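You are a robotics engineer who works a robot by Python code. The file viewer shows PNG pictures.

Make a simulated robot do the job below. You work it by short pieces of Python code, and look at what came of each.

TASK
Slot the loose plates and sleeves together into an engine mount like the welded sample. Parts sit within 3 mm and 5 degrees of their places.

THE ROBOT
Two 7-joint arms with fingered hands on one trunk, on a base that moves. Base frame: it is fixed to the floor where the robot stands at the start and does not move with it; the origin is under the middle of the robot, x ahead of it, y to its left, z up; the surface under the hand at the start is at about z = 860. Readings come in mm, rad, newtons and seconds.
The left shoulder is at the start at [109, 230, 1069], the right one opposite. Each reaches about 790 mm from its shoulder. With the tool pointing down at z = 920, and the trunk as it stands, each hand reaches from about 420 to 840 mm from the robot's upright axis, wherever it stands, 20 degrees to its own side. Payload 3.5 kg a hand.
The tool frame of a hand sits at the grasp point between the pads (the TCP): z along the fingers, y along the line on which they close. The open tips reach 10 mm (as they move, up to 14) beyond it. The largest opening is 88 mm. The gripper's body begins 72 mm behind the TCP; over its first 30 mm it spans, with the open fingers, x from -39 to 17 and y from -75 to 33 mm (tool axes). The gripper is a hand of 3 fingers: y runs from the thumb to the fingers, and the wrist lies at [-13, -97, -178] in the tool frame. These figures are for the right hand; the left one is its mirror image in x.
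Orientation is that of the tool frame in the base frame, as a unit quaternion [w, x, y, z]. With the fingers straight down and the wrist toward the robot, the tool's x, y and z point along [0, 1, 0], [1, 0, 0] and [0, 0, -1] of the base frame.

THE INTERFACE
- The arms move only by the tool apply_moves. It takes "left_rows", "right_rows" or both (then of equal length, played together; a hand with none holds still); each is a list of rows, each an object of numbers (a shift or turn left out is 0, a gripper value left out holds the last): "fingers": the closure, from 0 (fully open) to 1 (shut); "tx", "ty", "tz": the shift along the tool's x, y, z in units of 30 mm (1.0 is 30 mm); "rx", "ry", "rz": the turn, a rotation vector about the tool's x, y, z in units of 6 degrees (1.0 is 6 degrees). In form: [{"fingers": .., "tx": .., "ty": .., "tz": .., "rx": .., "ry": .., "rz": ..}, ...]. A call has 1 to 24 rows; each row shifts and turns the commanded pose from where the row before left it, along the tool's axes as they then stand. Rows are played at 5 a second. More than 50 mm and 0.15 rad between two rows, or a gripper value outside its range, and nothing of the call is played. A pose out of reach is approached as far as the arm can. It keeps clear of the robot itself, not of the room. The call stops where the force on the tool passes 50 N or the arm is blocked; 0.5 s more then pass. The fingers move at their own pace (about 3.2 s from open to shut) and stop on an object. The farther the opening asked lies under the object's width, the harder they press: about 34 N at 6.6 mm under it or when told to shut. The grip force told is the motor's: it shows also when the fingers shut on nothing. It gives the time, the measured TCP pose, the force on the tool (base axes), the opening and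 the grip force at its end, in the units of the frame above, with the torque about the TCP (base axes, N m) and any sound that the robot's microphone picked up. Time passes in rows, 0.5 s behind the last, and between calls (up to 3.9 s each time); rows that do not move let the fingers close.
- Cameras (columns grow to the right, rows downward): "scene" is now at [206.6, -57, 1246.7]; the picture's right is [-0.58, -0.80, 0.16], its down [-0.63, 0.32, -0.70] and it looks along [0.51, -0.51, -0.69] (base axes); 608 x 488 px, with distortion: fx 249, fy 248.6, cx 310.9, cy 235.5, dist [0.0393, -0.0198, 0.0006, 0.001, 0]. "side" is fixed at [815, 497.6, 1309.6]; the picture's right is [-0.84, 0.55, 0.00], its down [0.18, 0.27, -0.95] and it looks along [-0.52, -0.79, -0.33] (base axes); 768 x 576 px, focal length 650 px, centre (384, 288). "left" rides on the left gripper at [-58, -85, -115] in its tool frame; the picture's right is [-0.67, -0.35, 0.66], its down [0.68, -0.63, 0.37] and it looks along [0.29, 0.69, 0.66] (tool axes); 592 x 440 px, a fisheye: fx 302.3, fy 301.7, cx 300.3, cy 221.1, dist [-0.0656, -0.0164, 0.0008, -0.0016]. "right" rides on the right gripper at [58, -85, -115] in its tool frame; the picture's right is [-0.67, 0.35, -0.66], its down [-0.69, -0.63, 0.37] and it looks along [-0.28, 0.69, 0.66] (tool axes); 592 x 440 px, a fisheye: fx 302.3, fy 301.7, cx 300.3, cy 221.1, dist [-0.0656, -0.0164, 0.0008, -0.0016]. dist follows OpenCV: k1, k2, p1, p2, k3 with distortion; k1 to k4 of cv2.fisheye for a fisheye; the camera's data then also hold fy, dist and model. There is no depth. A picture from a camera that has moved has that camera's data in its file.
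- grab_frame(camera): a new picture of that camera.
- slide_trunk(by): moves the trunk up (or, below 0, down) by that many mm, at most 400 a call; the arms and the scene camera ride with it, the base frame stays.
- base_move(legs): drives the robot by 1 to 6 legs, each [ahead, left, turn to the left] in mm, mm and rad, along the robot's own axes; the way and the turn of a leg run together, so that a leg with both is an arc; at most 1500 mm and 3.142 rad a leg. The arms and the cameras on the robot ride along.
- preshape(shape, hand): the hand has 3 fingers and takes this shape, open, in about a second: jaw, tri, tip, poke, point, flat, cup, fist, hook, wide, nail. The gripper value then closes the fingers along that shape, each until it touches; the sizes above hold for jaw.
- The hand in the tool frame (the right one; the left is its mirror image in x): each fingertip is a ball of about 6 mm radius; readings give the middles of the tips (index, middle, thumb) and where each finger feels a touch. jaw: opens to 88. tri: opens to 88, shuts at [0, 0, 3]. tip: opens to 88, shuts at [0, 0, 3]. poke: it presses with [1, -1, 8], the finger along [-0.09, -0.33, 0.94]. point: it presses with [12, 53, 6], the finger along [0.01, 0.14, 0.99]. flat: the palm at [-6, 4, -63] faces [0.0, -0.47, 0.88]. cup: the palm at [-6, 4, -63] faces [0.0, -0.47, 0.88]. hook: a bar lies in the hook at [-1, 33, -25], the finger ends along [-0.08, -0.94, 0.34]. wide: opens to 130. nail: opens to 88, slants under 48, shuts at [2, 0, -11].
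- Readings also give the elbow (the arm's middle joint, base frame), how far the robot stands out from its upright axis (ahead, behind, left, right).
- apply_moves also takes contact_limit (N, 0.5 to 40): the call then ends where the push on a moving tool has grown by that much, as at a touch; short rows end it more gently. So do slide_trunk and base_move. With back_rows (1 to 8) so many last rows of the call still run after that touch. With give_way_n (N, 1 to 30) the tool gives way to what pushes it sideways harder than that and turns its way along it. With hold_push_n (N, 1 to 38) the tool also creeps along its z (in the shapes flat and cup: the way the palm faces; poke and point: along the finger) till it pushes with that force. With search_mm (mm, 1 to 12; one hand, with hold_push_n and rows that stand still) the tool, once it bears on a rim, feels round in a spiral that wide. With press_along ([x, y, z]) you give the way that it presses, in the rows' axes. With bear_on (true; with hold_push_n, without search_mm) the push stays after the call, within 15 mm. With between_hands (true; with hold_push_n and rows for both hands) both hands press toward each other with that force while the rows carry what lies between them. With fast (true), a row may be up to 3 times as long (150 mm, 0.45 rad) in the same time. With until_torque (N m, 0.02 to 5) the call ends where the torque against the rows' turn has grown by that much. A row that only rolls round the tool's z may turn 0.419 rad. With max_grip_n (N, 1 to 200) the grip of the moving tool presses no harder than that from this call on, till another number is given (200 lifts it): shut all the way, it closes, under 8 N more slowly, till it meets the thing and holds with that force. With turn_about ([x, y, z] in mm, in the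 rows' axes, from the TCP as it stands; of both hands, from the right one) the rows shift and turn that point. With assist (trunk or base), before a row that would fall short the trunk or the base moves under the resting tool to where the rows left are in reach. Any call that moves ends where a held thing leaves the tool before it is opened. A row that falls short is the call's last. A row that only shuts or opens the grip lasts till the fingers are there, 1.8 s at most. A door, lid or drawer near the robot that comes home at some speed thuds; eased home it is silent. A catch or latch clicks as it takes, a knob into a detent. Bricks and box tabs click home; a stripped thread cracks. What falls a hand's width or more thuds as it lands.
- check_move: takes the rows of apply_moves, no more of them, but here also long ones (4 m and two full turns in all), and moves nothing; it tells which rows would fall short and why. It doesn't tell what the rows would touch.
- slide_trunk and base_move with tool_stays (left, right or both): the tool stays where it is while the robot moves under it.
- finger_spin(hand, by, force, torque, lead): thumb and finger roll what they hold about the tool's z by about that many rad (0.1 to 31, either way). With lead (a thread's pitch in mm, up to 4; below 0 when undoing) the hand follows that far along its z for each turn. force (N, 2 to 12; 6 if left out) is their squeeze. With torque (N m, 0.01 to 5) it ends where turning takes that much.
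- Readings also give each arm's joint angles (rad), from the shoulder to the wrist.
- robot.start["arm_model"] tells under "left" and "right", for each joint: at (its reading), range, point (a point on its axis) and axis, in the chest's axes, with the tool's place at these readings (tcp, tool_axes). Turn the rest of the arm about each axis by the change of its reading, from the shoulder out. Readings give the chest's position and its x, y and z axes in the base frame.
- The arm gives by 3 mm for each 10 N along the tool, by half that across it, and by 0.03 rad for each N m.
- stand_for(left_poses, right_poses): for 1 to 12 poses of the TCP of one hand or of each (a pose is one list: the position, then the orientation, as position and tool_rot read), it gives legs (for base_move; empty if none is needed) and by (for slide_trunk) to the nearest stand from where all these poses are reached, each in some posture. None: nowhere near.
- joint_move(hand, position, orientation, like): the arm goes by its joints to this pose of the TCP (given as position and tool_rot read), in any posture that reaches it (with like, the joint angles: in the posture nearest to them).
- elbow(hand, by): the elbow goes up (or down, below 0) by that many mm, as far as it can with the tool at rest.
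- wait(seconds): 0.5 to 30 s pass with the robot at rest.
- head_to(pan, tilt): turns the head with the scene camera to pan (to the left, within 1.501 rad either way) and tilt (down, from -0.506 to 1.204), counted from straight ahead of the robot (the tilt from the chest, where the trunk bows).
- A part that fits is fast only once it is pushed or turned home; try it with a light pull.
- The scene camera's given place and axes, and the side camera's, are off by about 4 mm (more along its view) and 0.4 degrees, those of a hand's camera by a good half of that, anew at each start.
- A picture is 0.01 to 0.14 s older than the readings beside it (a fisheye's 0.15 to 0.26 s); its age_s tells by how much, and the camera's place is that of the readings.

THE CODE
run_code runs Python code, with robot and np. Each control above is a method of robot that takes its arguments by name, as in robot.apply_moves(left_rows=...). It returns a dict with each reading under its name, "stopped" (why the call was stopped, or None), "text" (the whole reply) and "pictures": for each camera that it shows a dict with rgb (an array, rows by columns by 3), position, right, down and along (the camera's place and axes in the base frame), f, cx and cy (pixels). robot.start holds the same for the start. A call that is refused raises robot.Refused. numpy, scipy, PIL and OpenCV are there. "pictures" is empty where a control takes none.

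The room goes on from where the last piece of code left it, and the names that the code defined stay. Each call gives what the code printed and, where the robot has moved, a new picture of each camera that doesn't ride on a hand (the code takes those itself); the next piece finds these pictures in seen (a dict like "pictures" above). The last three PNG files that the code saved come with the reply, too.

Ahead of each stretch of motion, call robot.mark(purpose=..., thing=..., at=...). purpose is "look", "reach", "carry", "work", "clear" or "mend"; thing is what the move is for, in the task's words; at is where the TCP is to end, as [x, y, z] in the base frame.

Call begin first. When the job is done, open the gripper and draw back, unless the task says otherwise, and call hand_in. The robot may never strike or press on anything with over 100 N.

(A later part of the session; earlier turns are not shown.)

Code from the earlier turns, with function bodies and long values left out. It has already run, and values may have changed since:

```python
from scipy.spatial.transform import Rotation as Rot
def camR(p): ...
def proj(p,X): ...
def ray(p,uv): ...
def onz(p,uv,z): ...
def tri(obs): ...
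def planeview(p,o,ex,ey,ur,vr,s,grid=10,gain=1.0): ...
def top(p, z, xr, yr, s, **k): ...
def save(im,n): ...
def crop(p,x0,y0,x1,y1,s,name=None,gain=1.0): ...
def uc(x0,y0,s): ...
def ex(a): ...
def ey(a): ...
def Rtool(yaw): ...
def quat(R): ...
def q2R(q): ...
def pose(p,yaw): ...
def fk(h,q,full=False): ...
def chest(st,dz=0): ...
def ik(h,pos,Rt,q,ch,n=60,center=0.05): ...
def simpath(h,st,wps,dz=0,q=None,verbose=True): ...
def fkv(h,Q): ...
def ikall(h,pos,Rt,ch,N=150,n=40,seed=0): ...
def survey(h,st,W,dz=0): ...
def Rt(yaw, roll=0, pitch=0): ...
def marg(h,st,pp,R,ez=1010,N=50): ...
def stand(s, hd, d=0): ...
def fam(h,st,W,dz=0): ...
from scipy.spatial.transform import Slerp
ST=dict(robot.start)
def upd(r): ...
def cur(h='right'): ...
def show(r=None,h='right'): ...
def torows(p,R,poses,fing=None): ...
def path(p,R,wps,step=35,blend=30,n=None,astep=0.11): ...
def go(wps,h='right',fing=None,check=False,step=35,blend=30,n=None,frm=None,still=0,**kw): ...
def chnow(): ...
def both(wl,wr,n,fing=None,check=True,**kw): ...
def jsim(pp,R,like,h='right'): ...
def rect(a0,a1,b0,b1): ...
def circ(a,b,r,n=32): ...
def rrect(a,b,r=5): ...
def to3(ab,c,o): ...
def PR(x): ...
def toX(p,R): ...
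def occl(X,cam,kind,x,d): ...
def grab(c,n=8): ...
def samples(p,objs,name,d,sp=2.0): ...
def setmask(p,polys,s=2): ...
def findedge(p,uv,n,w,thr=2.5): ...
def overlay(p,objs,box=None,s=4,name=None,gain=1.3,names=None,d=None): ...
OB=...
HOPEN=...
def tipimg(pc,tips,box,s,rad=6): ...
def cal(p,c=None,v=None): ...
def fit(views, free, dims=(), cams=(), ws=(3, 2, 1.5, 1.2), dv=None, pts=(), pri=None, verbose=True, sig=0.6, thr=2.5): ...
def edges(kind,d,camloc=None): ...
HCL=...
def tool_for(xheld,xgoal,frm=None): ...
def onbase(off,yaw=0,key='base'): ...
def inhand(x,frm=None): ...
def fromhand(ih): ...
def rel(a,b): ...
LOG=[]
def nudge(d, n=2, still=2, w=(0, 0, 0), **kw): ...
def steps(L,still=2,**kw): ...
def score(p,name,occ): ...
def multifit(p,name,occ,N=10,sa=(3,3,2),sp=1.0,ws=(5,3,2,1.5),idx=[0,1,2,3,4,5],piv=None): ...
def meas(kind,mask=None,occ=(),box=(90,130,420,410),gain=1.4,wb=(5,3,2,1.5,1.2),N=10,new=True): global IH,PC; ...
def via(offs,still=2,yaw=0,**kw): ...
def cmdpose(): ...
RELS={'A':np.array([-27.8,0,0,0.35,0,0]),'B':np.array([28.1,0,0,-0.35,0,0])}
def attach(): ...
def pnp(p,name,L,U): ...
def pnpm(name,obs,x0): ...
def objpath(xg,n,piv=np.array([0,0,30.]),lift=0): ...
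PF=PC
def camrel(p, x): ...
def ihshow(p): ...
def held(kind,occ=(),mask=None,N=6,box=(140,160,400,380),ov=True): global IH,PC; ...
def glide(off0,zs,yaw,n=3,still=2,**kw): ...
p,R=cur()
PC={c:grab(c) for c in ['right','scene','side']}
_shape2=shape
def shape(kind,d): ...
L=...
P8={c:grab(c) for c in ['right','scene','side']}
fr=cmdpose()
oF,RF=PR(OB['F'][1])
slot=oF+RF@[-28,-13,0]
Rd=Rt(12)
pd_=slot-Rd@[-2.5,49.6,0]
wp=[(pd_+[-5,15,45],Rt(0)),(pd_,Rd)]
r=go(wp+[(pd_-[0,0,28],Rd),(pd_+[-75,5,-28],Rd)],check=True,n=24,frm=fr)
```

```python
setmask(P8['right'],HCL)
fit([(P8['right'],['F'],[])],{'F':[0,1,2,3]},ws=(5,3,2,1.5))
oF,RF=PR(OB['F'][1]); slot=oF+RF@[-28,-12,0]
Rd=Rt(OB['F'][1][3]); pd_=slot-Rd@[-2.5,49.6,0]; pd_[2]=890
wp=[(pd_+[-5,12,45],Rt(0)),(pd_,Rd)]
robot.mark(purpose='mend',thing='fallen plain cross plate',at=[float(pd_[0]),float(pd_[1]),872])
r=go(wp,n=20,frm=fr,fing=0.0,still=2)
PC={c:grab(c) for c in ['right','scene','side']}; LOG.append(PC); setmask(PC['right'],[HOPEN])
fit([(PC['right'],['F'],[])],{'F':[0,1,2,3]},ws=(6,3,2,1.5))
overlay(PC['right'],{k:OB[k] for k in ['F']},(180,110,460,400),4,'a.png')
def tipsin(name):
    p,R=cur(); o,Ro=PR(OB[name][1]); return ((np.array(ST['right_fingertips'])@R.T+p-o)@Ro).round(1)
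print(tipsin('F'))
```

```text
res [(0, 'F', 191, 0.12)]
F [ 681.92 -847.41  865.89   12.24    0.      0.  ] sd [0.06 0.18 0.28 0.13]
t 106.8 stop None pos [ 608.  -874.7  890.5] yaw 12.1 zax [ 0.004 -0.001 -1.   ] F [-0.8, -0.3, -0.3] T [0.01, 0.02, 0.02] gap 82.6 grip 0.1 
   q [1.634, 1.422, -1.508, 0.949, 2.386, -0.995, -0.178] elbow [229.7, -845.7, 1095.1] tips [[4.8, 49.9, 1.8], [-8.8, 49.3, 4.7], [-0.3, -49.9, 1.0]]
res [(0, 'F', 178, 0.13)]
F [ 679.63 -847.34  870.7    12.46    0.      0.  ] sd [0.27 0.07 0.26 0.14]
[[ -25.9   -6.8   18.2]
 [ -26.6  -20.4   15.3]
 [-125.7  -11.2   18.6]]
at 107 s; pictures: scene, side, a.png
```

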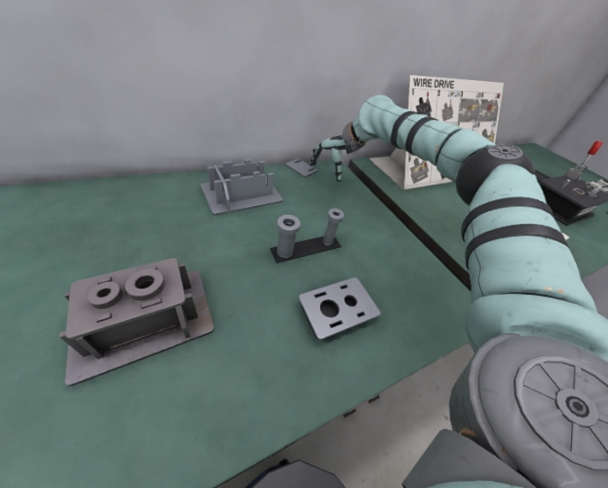

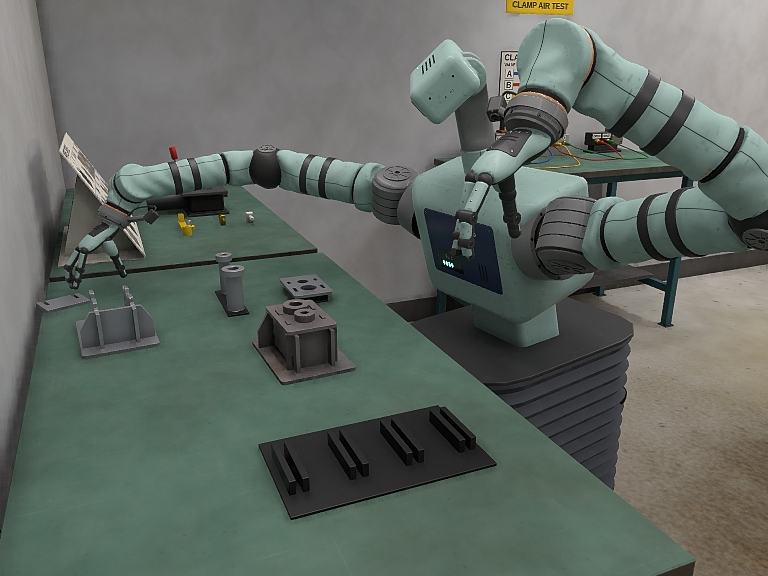

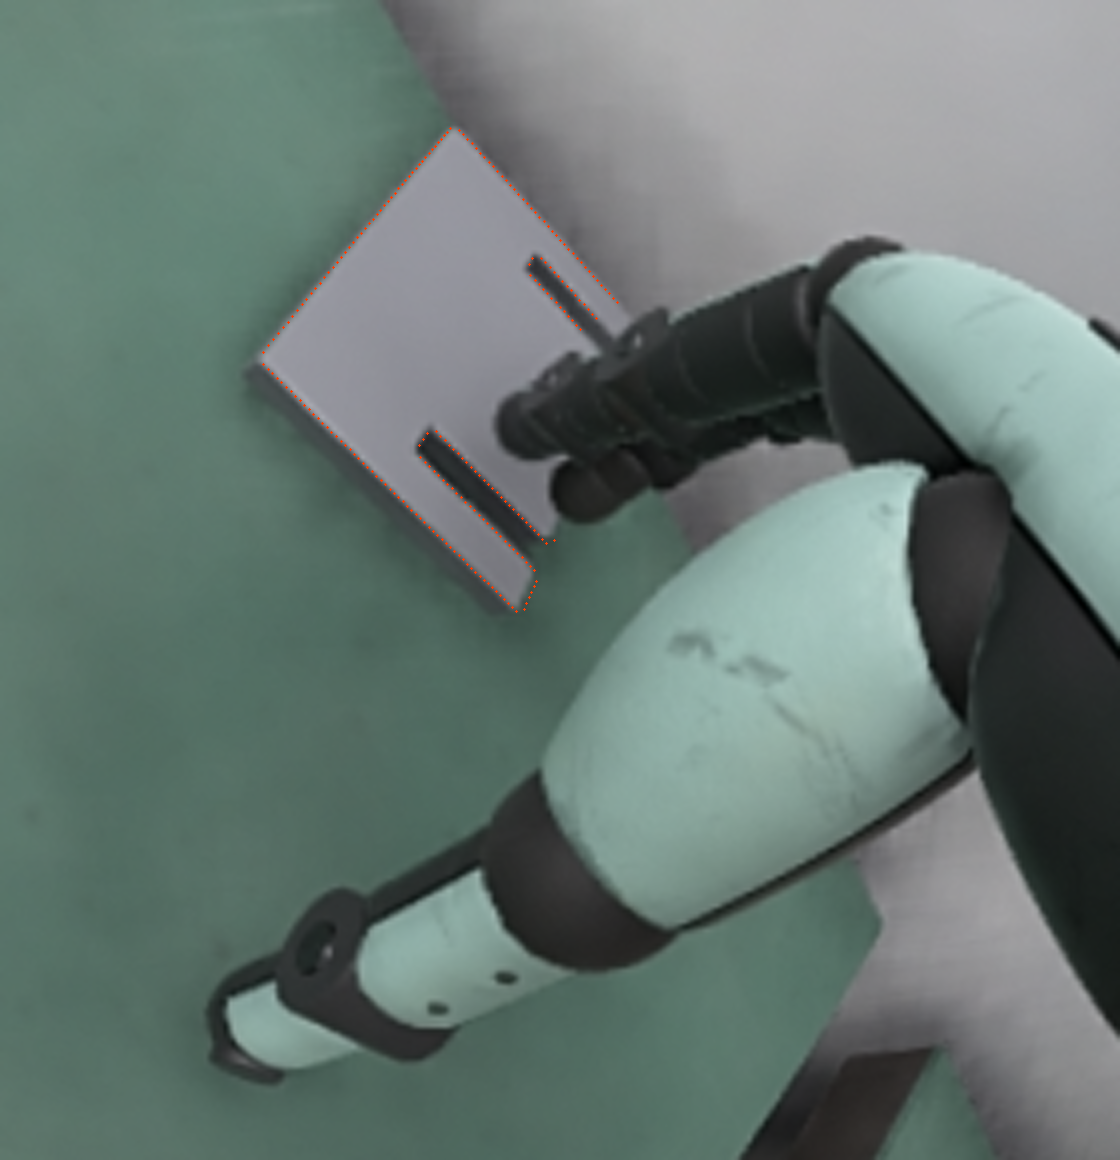

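```python
r=upd(robot.apply_moves(right_rows=[{'tx':1.5/30,'ty':-0.8/30,'tz':4/30}]+[{'tz':d/30} for d in (4,3,2.5,2,2,2,2,2)]+[{},{}],contact_limit=3)); show(); print(r.get('right_touch'),r.get('right_mean force'))
PC={c:grab(c) for c in ['right','scene','side']}; LOG.append(PC); setmask(PC['right'],[HOPEN])
fit([(PC['right'],['F'],[])],{'F':[0,1,2,3]},ws=(6,3,2,1.5))
overlay(PC['right'],{k:OB[k] for k in ['F']},(200,100,420,300),5,'a.png'); print(tipsin('F'))
crop(PC['side'],20,230,150,330,8,'b.png',gain=1.5)
```

```text
t 109.0 stop stopped in row 9 (right hand): the force on the tool changed by as much as was asked; the commanded pose now lies on the row's line, as far along as the tool got pos [ 606.6 -873.3  874. ] yaw 12.1 zax [ 0.004 -0.001 -1.   ] F [0.4, 0.7, 1.6] T [0.02, -0.06, 0.01] gap 82.8 grip 0.0 
   q [1.595, 1.421, -1.501, 0.972, 2.37, -0.944, -0.19] elbow [229.6, -848.4, 1086.6] tips [[4.8, 49.9, 1.8], [-8.5, 49.9, 2.2], [-0.3, -49.9, 1.0]]
[None, [-8.5, 47.7, 8.4], None] None
res [(0, 'F', 138, 0.12)]
F [ 679.95 -846.77  867.43   12.35    0.      0.  ] sd [0.29 0.07 0.24 0.14]
[[ -27.4   -5.7    5. ]
 [ -27.5  -19.     4.6]
 [-127.2  -10.3    5.4]]
at 109 s; pictures: scene, side, a.png, b.png
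```

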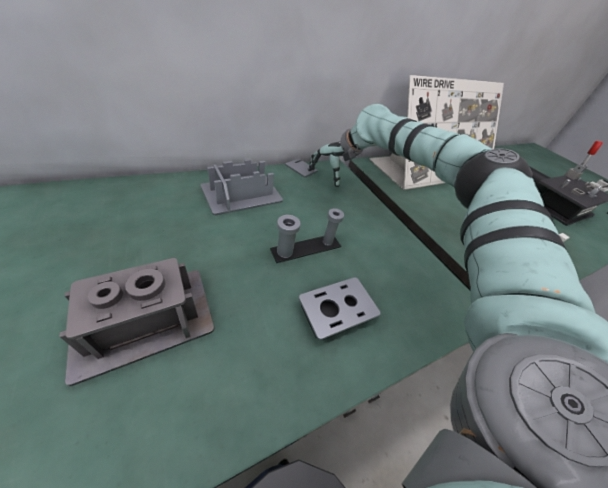

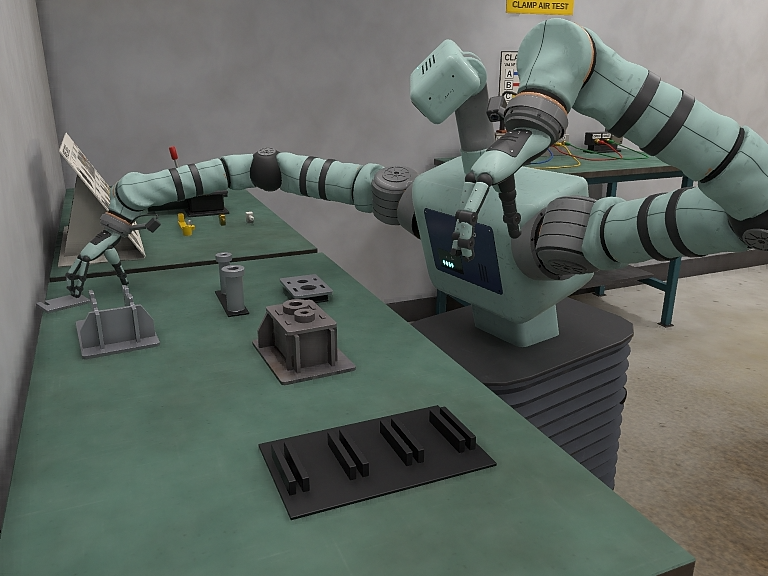

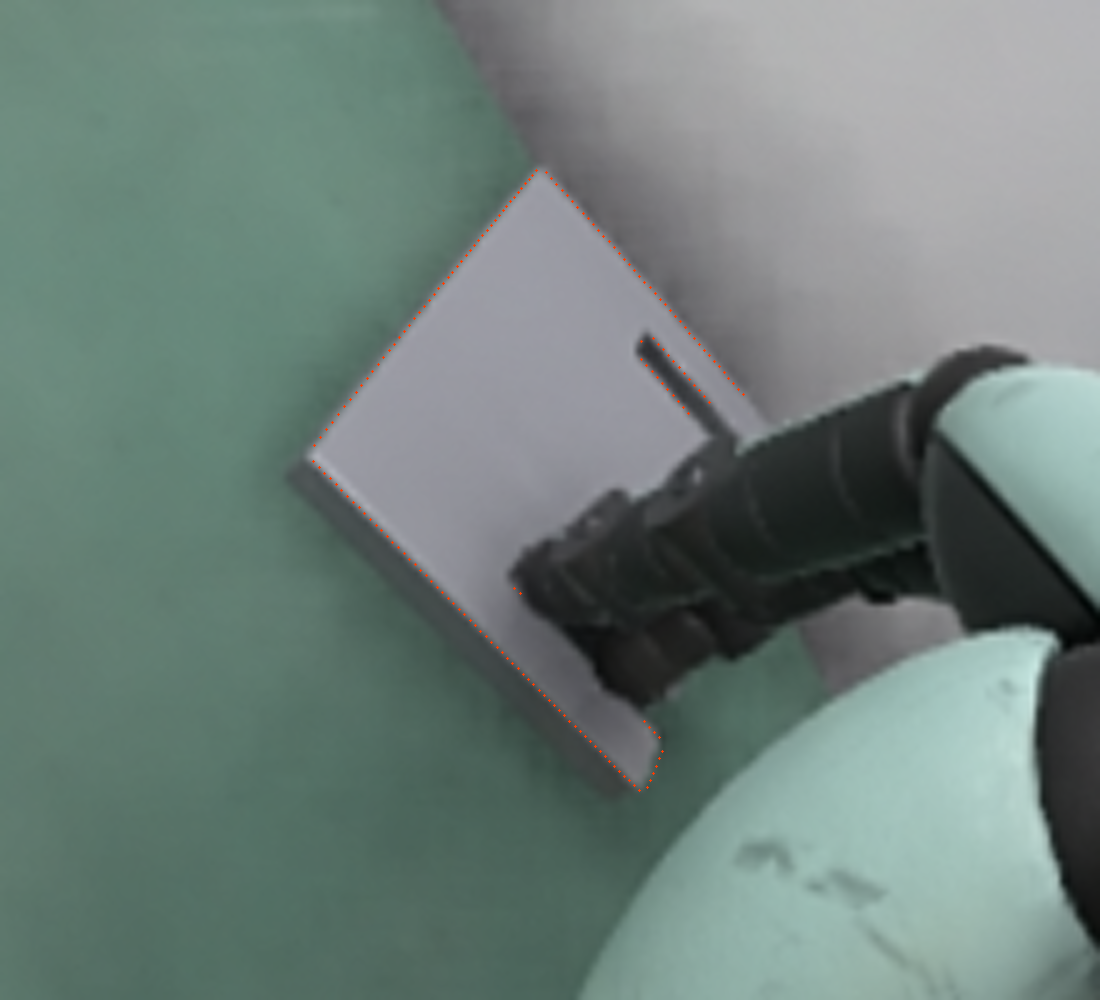

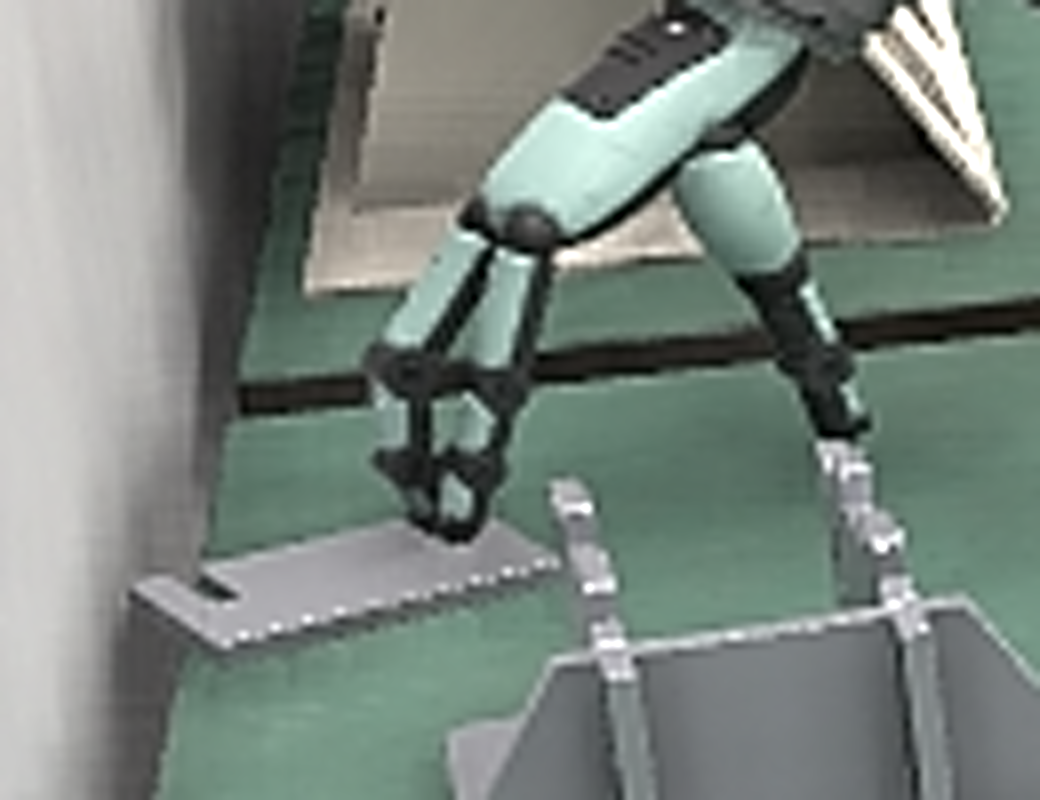

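```python
robot.mark(purpose='mend',thing='fallen plain cross plate',at=[537,-877,873])
ds=[0,0,2,4,6,8,8,8,8,8,8,6,3,1]
r=upd(robot.apply_moves(right_rows=[{'tx':0.15*d/30,'ty':-d/30} for d in ds]+[{}],hold_push_n=4)); show(); print(r.get('right_touch'),r.get('right_mean force'))
PC={c:grab(c) for c in ['right','scene','side']}; LOG.append(PC); setmask(PC['right'],[HOPEN])
OB['F'][1][:2]+=cur()[0][:2]-[606.6,-873.3]
multifit(PC['right'],'F',[],N=10,sa=(5,0,0),sp=2,ws=(6,4,2,1.5),idx=[0,1,2,3],piv=OB['F'][1][:3].copy())
overlay(PC['right'],{k:OB[k] for k in ['F']},(200,80,420,300),5,'a.png'); print(tipsin('F'))
```

```text
t 112.3 stop None pos [ 536.3 -876.6  874.2] yaw 12.1 zax [ 0.013 -0.003 -1.   ] F [1.4, -0.2, 3.9] T [0.0, -0.22, -0.03] gap 80.3 grip 0.0 
   q [1.539, 1.695, -1.503, 1.37, 2.269, -0.81, -0.11] elbow [158.7, -880.6, 1106.7] tips [[6.2, 49.7, 2.5], [-9.0, 50.4, 4.0], [-0.3, -49.9, 1.0]]
[None, [-8.0, 51.6, 9.1], None] None
scores [0.86, 0.86, 0.86, 0.86, 0.86, 0.54, 0.42, 0.22, 0.17, 0.1]
res [(0, 'F', 113, 0.1)]
F [ 617.85 -856.52  867.59    2.71    0.      0.  ] sd [0.42 0.08 0.33 0.16]
[[ -34.4   -2.     4.7]
 [ -31.2  -16.9    3.3]
 [-131.6  -24.6    5. ]]
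at 114 s; pictures: scene, side, a.png
```

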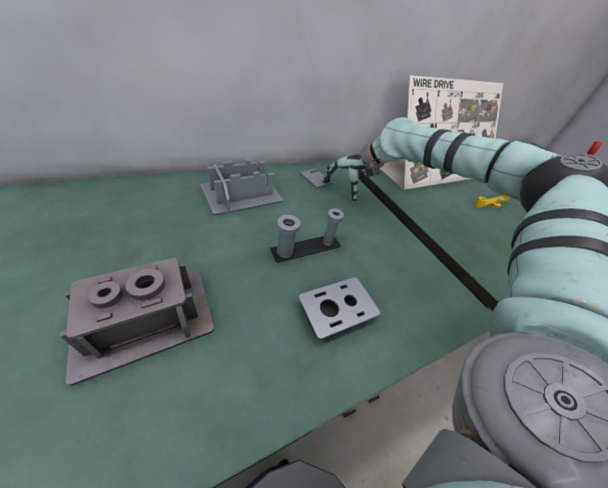

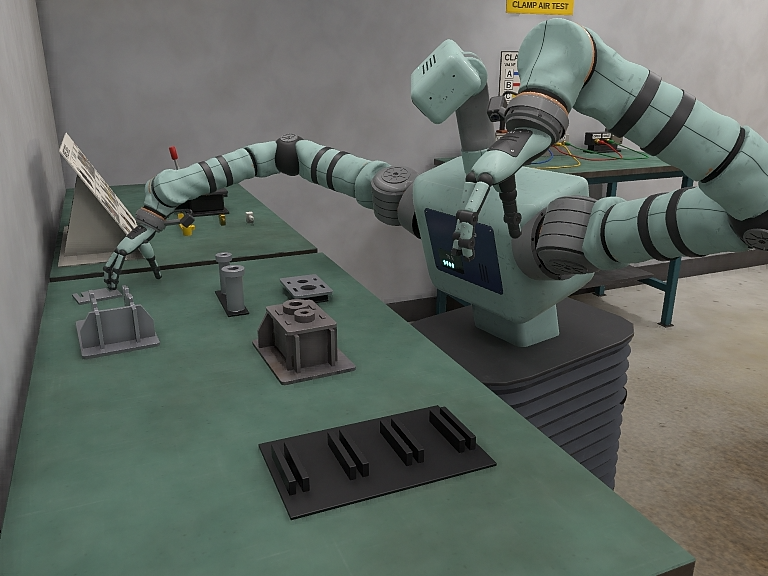

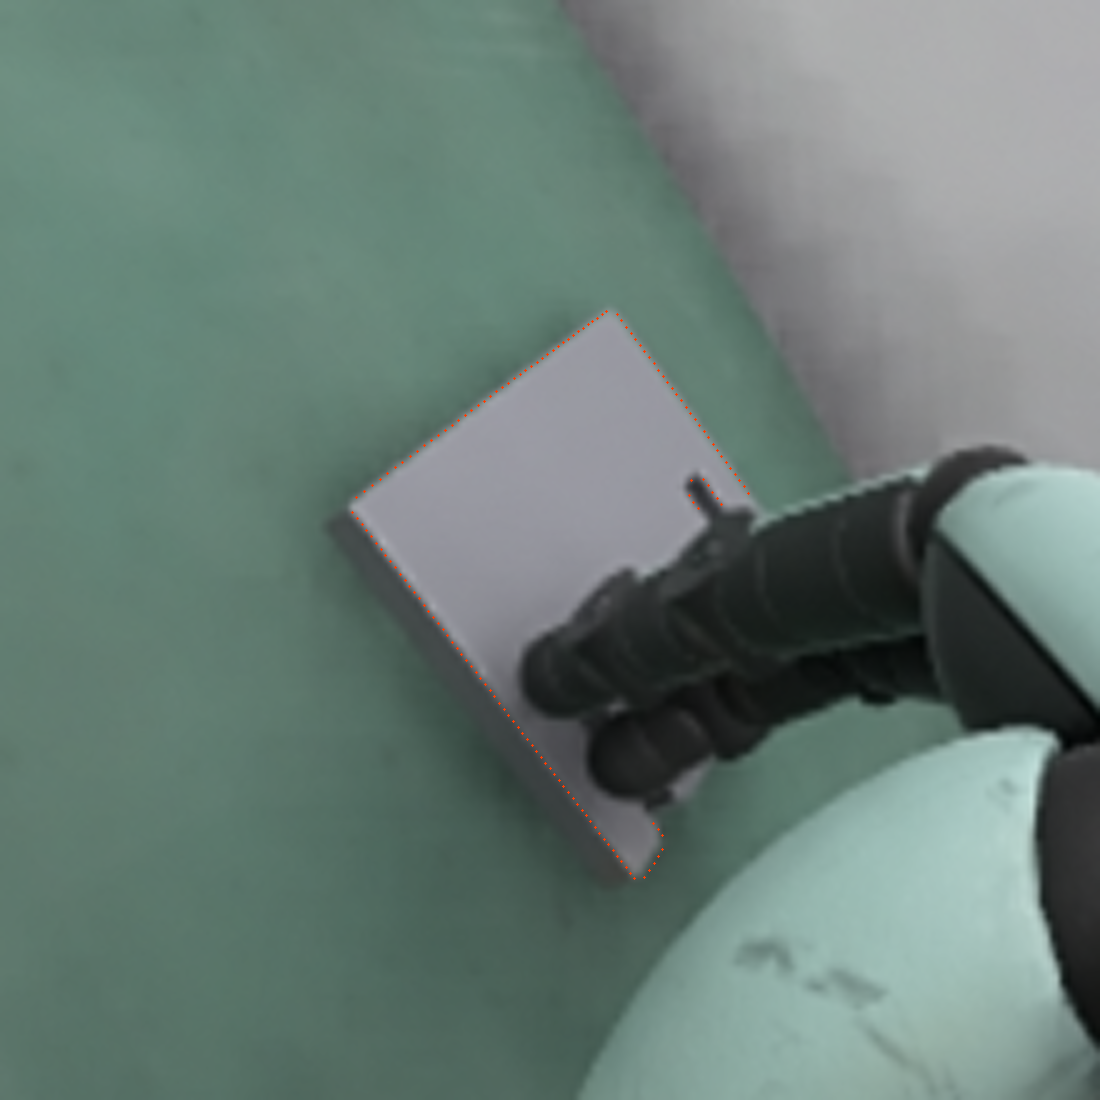

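```python
oF,RF=PR(OB['F'][1]); gF=oF+RF@[0.8,7,0]; RgF=Rt(OB['F'][1][3],-5,-0.7)
fr=cmdpose(); p=fr[0]
robot.mark(purpose='mend',thing='fallen plain cross plate',at=[float(gF[0]),float(gF[1]),868])
wp=[(p+[0,0,20],fr[1]),(np.r_[gF[:2],897],RgF),(np.r_[gF[:2],881],RgF)]
r=go(wp,frm=fr,step=16,blend=10,still=3)
PC={c:grab(c) for c in ['right','scene','side']}; LOG.append(PC); setmask(PC['right'],[HOPEN])
multifit(PC['right'],'F',[],N=6,sa=(2,0,0),sp=2,ws=(6,4,2,1.5),idx=[0,1,2,3],piv=OB['F'][1][:3].copy())
overlay(PC['right'],{k:OB[k] for k in ['F']},(160,170,400,410),5,'a.png'); print(tipsin('F')); print(camrel(PC['right'],OB['F'][1]))
```

```text
cmd offset [-0.  -0.3 -2.7] [0.19 0.68 0.13] [1401. 1400. 1400.]
t 118.9 stop None pos [ 617.7 -850.   880.6] yaw 2.8 zax [-0.006 -0.085 -0.996] F [0.0, 0.5, 0.0] T [0.0, -0.02, 0.04] gap 80.3 grip 0.0 
   q [1.663, 1.419, -1.527, 1.134, 1.97, -0.916, 0.286] elbow [234.2, -845.5, 1097.1] tips [[6.2, 49.7, 2.5], [-9.0, 50.4, 4.0], [-0.3, -49.9, 1.0]]
scores [0.94, 0.94, 0.94, 0.94, 0.93, 0.62]
res [(0, 'F', 156, 0.07)]
F [ 616.37 -856.    867.6     2.76    0.      0.  ] sd [0.12 0.07 0.16 0.09]
[[ 51.3  11.9   9.5]
 [ 52.   -3.3   9.2]
 [-48.3   5.5  12.6]]
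(array([-5.83551596, -0.36493021, 13.39083116]), array([[-0.00203177,  0.9965369 , -0.08312694],
       [ 0.99992655,  0.00103135, -0.01207605],
       [-0.01194849, -0.08314537, -0.99646579]]))
at 121 s; pictures: scene, side, a.png
```

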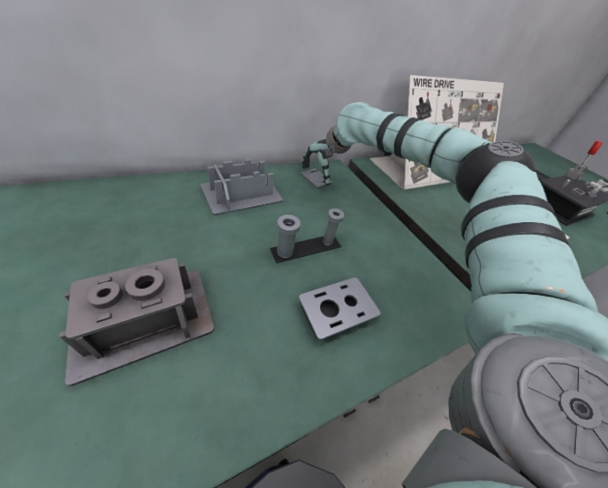

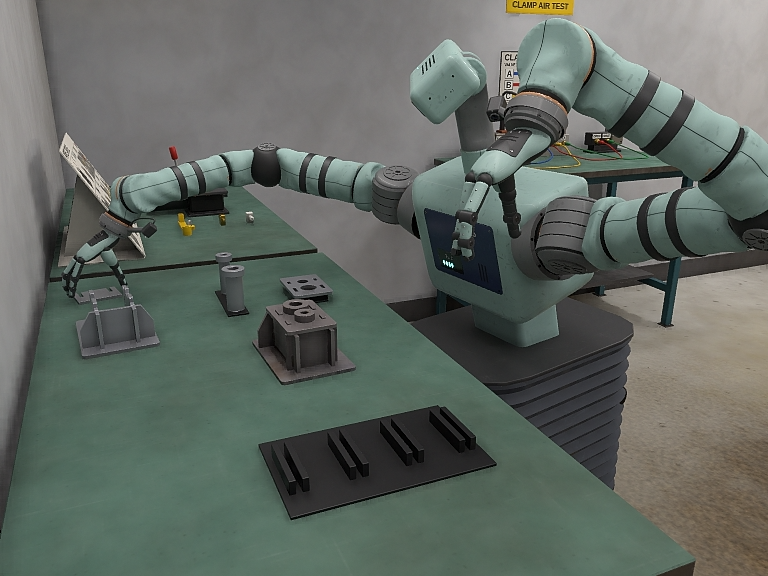

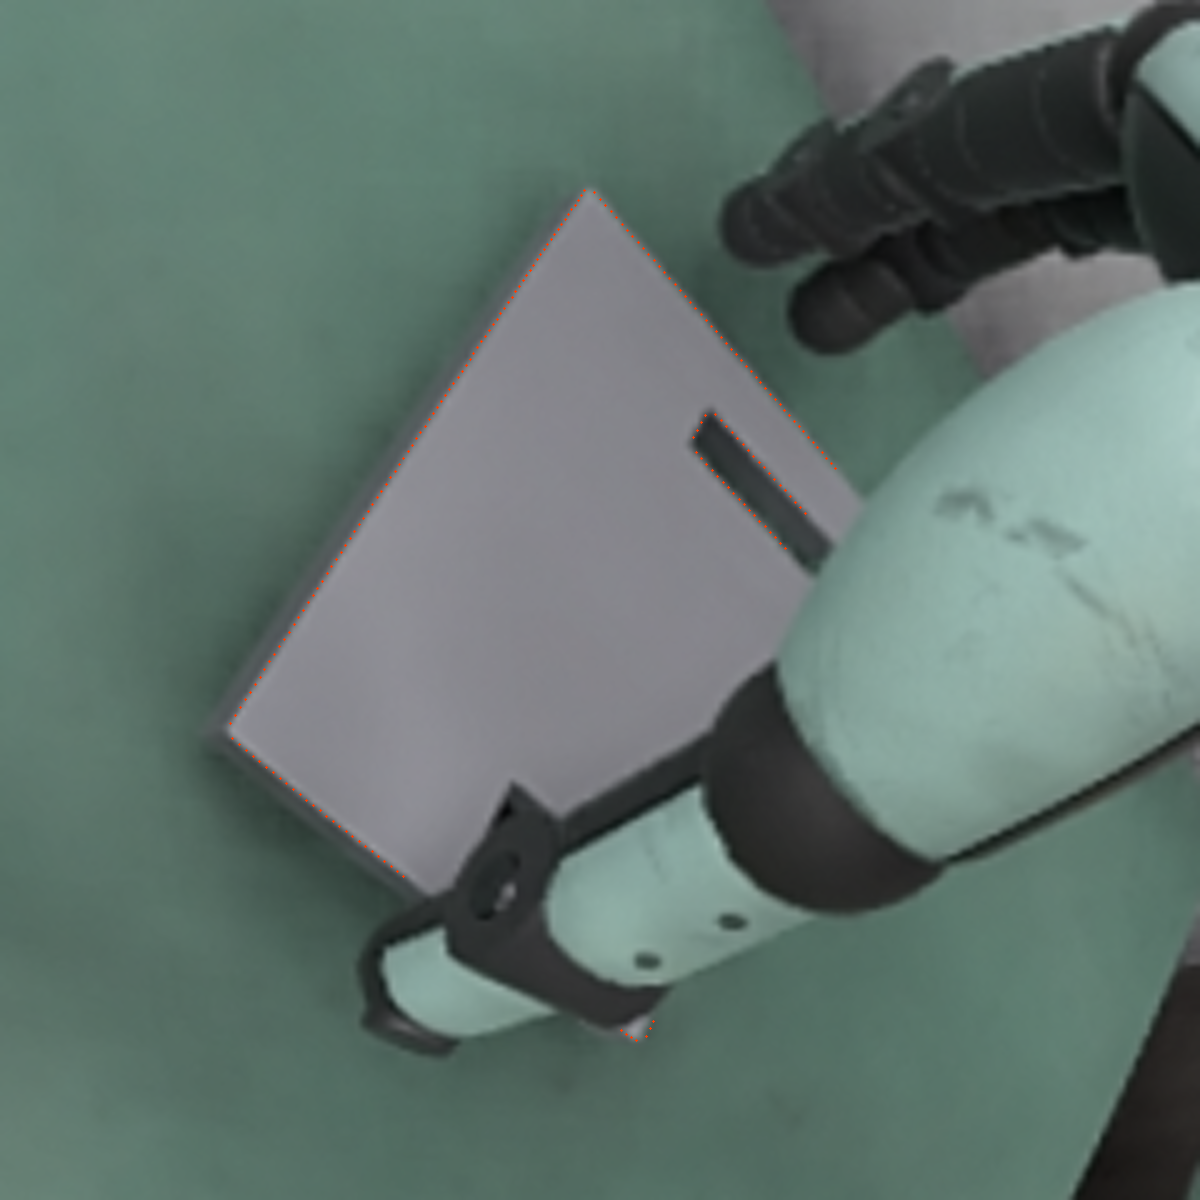

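```python
p,R=cur(); R2=Rt(2.8,-5,1.2); e=ex(2.8); f=ey(2.8)
ps=[(p-0.4*e+0.5*f-[0,0,2],Slerp([0,1],Rot.from_matrix([R,R2]))(0.5).as_matrix())]+[(p-0.8*e+1.0*f-[0,0,d],R2) for d in (5,7.5,9,10.5,12,13.5,15)]
r=upd(robot.apply_moves(right_rows=torows(p,R,ps+[ps[-1]]*2),contact_limit=5)); show(); print(r.get('right_touch'),r.get('right_mean force'))
PC={c:grab(c) for c in ['right','scene','side']}; LOG.append(PC); setmask(PC['right'],[HOPEN])
multifit(PC['right'],'F',[],N=4,sa=(2,0,0),sp=2,ws=(6,4,2,1.5),idx=[0,1,2,3],piv=OB['F'][1][:3].copy())
overlay(PC['right'],{k:OB[k] for k in ['F']},(160,170,400,410),5,'a.png'); print(tipsin('F')); print(camrel(PC['right'],OB['F'][1])[0])
```

```text
t 124.7 stop None pos [ 615.9 -848.1  867.6] yaw 2.8 zax [ 0.026 -0.088 -0.996] F [-0.9, 1.6, 3.7] T [0.0, -0.03, 0.04] gap 80.3 grip 0.0 
   q [1.628, 1.429, -1.529, 1.171, 1.915, -0.827, 0.297] elbow [231.1, -847.7, 1092.3] tips [[6.2, 49.7, 2.5], [-8.7, 49.8, 3.6], [-0.3, -49.9, 1.0]]
[None, [-6.2, 51.9, 9.5], [-0.3, -50.5, 6.3]] [-0.89, 1.47, 3.04]
scores [0.88, 0.87, 0.87, 0.87]
res [(0, 'F', 134, 0.08)]
F [ 616.96 -855.52  865.97    2.78    0.      0.  ] sd [0.13 0.08 0.17 0.09]
[[ 49.1  13.4  -0.3]
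 [ 49.2  -1.5  -0.1]
 [-50.6   7.   -0.4]]
[-7.55545838 -0.63050063  1.66076543]
at 126 s; pictures: scene, side, a.png
```

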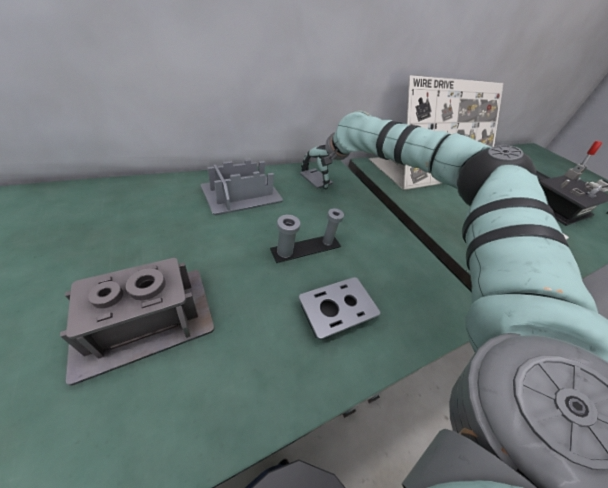

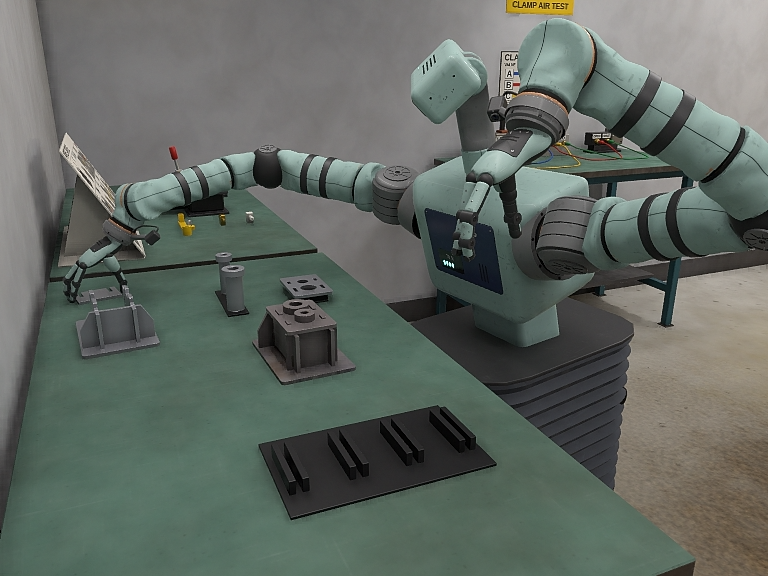

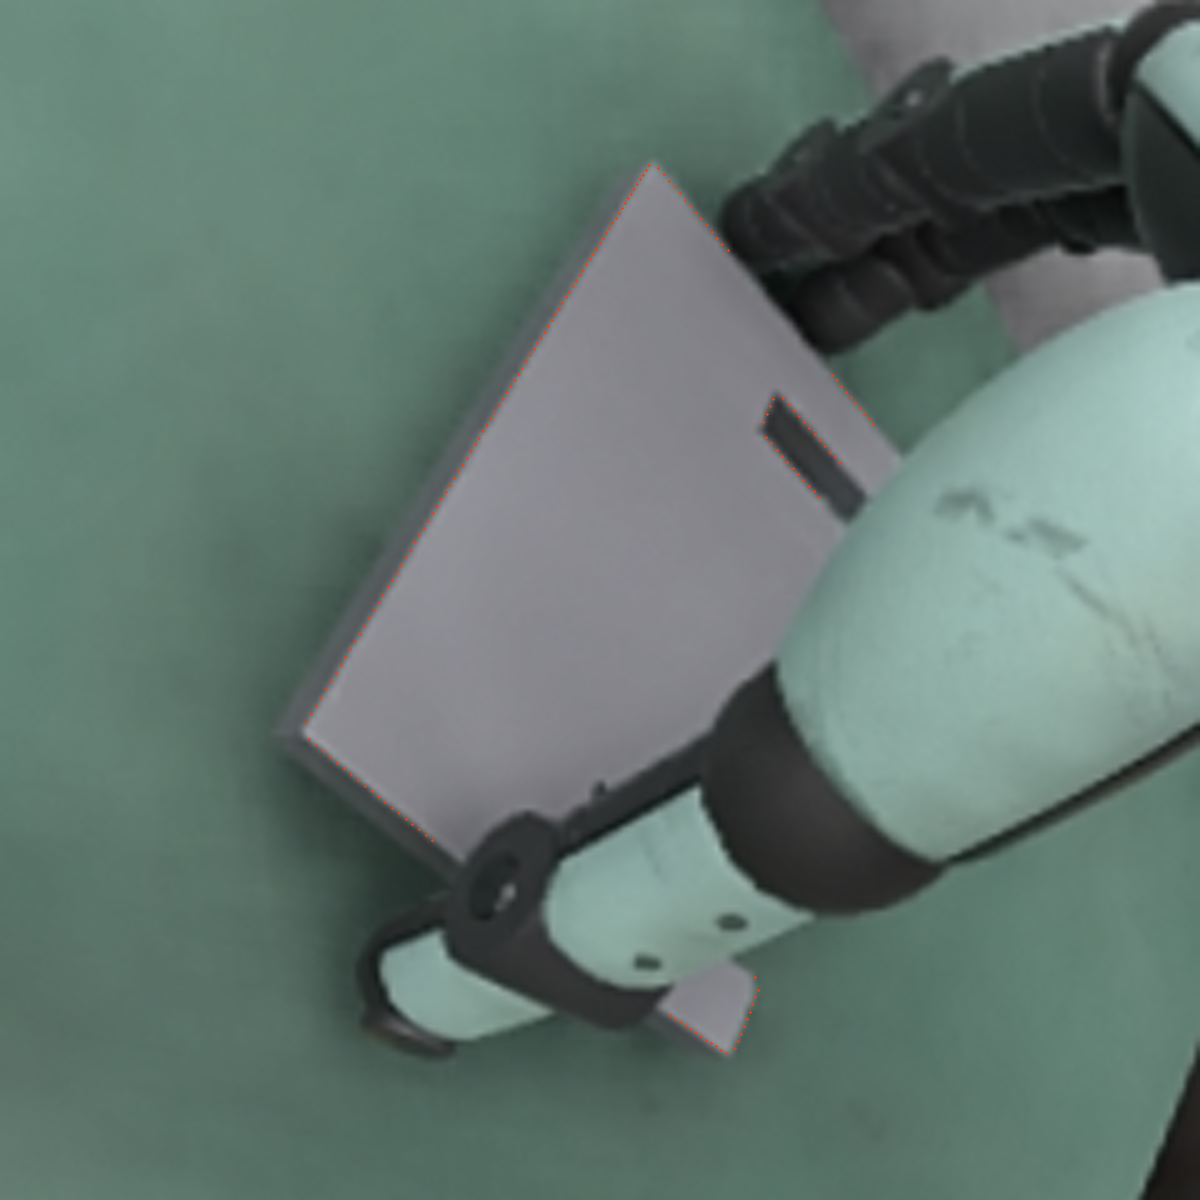

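```python
r=upd(robot.apply_moves(right_rows=[{'fingers':1.0},{},{}],max_grip_n=10,hold_push_n=3)); show(); print(r.get('right_touch'),r.get('right_mean force'))
HE=[[[595,430],[680,365],[800,330],[1184,380],[1184,880],[920,880],[920,750],[840,620],[690,700],[570,745],[485,760],[460,710],[510,648],[600,615],[660,520],[700,485],[640,500]]]
PC={c:grab(c) for c in ['right']}; setmask(PC['right'],HE)
multifit(PC['right'],'F',[],N=4,sa=(2,2,2),sp=1,ws=(4,2,1.5),piv=OB['F'][1][:3].copy()); print(tipsin('F'))
def ihF():
    a,R=camrel(PC['right'],OB['F'][1]); print('IN HAND',a.round(2),Rot.from_matrix(Rt(0)@R).as_euler('ZYX',degrees=True).round(2))
ihF(); IHF=inhand(OB['F'][1])
r=steps([[0,0,2],[0,0,3],[0,0,3],[0,0,2]],still=3); print(r.get('right_touch'),r.get('right_mean force'))
PC={c:grab(c) for c in ['right','scene','side']}; setmask(PC['right'],HE); OB['F'][1]=fromhand(IHF)
multifit(PC['right'],'F',[],N=10,sa=(2,2,5),sp=1,ws=(5,3,2,1.5)); print(tipsin('F')); ihF()
overlay(PC['right'],{k:OB[k] for k in ['F']},(160,170,400,410),5,'a.png')
crop(PC['scene'],280,120,360,200,10,'b.png',gain=1.4)
```

```text
t 130.0 stop None pos [ 615.7 -849.7  868.2] yaw 2.8 zax [ 0.023 -0.088 -0.996] F [-0.2, 1.0, 3.6] T [-0.04, 0.13, 0.0] gap 76.5 grip 9.9 
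   q [1.63, 1.428, -1.529, 1.169, 1.916, -0.836, 0.298] elbow [228.2, -845.7, 1091.2] tips [[5.1, 45.6, 3.1], [-9.6, 44.6, 3.5], [-0.6, -45.5, 2.0]]
[[5.4, 41.2, 3.4], [-8.9, 41.5, 4.5], [-0.5, -42.7, 2.3]] [-0.85, 0.46, 3.59]
scores [0.94, 0.93, 0.89, 0.45]
res [(0, 'F', 130, 0.07)]
F [ 615.7  -856.68  867.18    3.49   -0.24    0.45] sd [0.19 0.16 0.27 0.11 0.19 0.24]
[[ 46.1  11.2  -1.9]
 [ 44.9  -3.4  -0.9]
 [-45.    6.7  -1.6]]
IN HAND [-7.53 -1.54  2.51] [0.83 0.86 5.55]
t 131.5 stop None pos [ 617.3 -849.2  879.3] yaw 2.8 zax [ 0.026 -0.088 -0.996] F [-0.3, -0.3, -1.6] T [0.05, 0.01, 0.02] gap 75.0 grip 10.2 
   q [1.646, 1.438, -1.52, 1.178, 1.92, -0.86, 0.307] elbow [228.2, -847.7, 1100.4] tips [[5.1, 45.6, 3.1], [-8.9, 44.6, 4.0], [-0.4, -44.2, 1.5]]
[[4.7, 42.3, 3.2], [-7.8, 42.3, 7.5], [-0.3, -40.0, 3.0]] [0.04, 0.06, -1.56]
scores [0.59, 0.57, 0.56, 0.56, 0.39, 0.27, 0.26, 0.25, 0.21, 0.17]
res [(0, 'F', 94, 0.16)]
F [ 617.33 -855.66  878.12    4.     -0.1     4.82] sd [1.29 0.65 1.73 0.54 1.12 0.75]
[[ 46.2  10.1  -2.3]
 [ 44.9  -3.8  -0.8]
 [-43.7   6.7  -1.7]]
IN HAND [-8.01 -1.04  0.29] [1.29 1.   9.94]
at 132 s; pictures: scene, side, a.png, b.png
```

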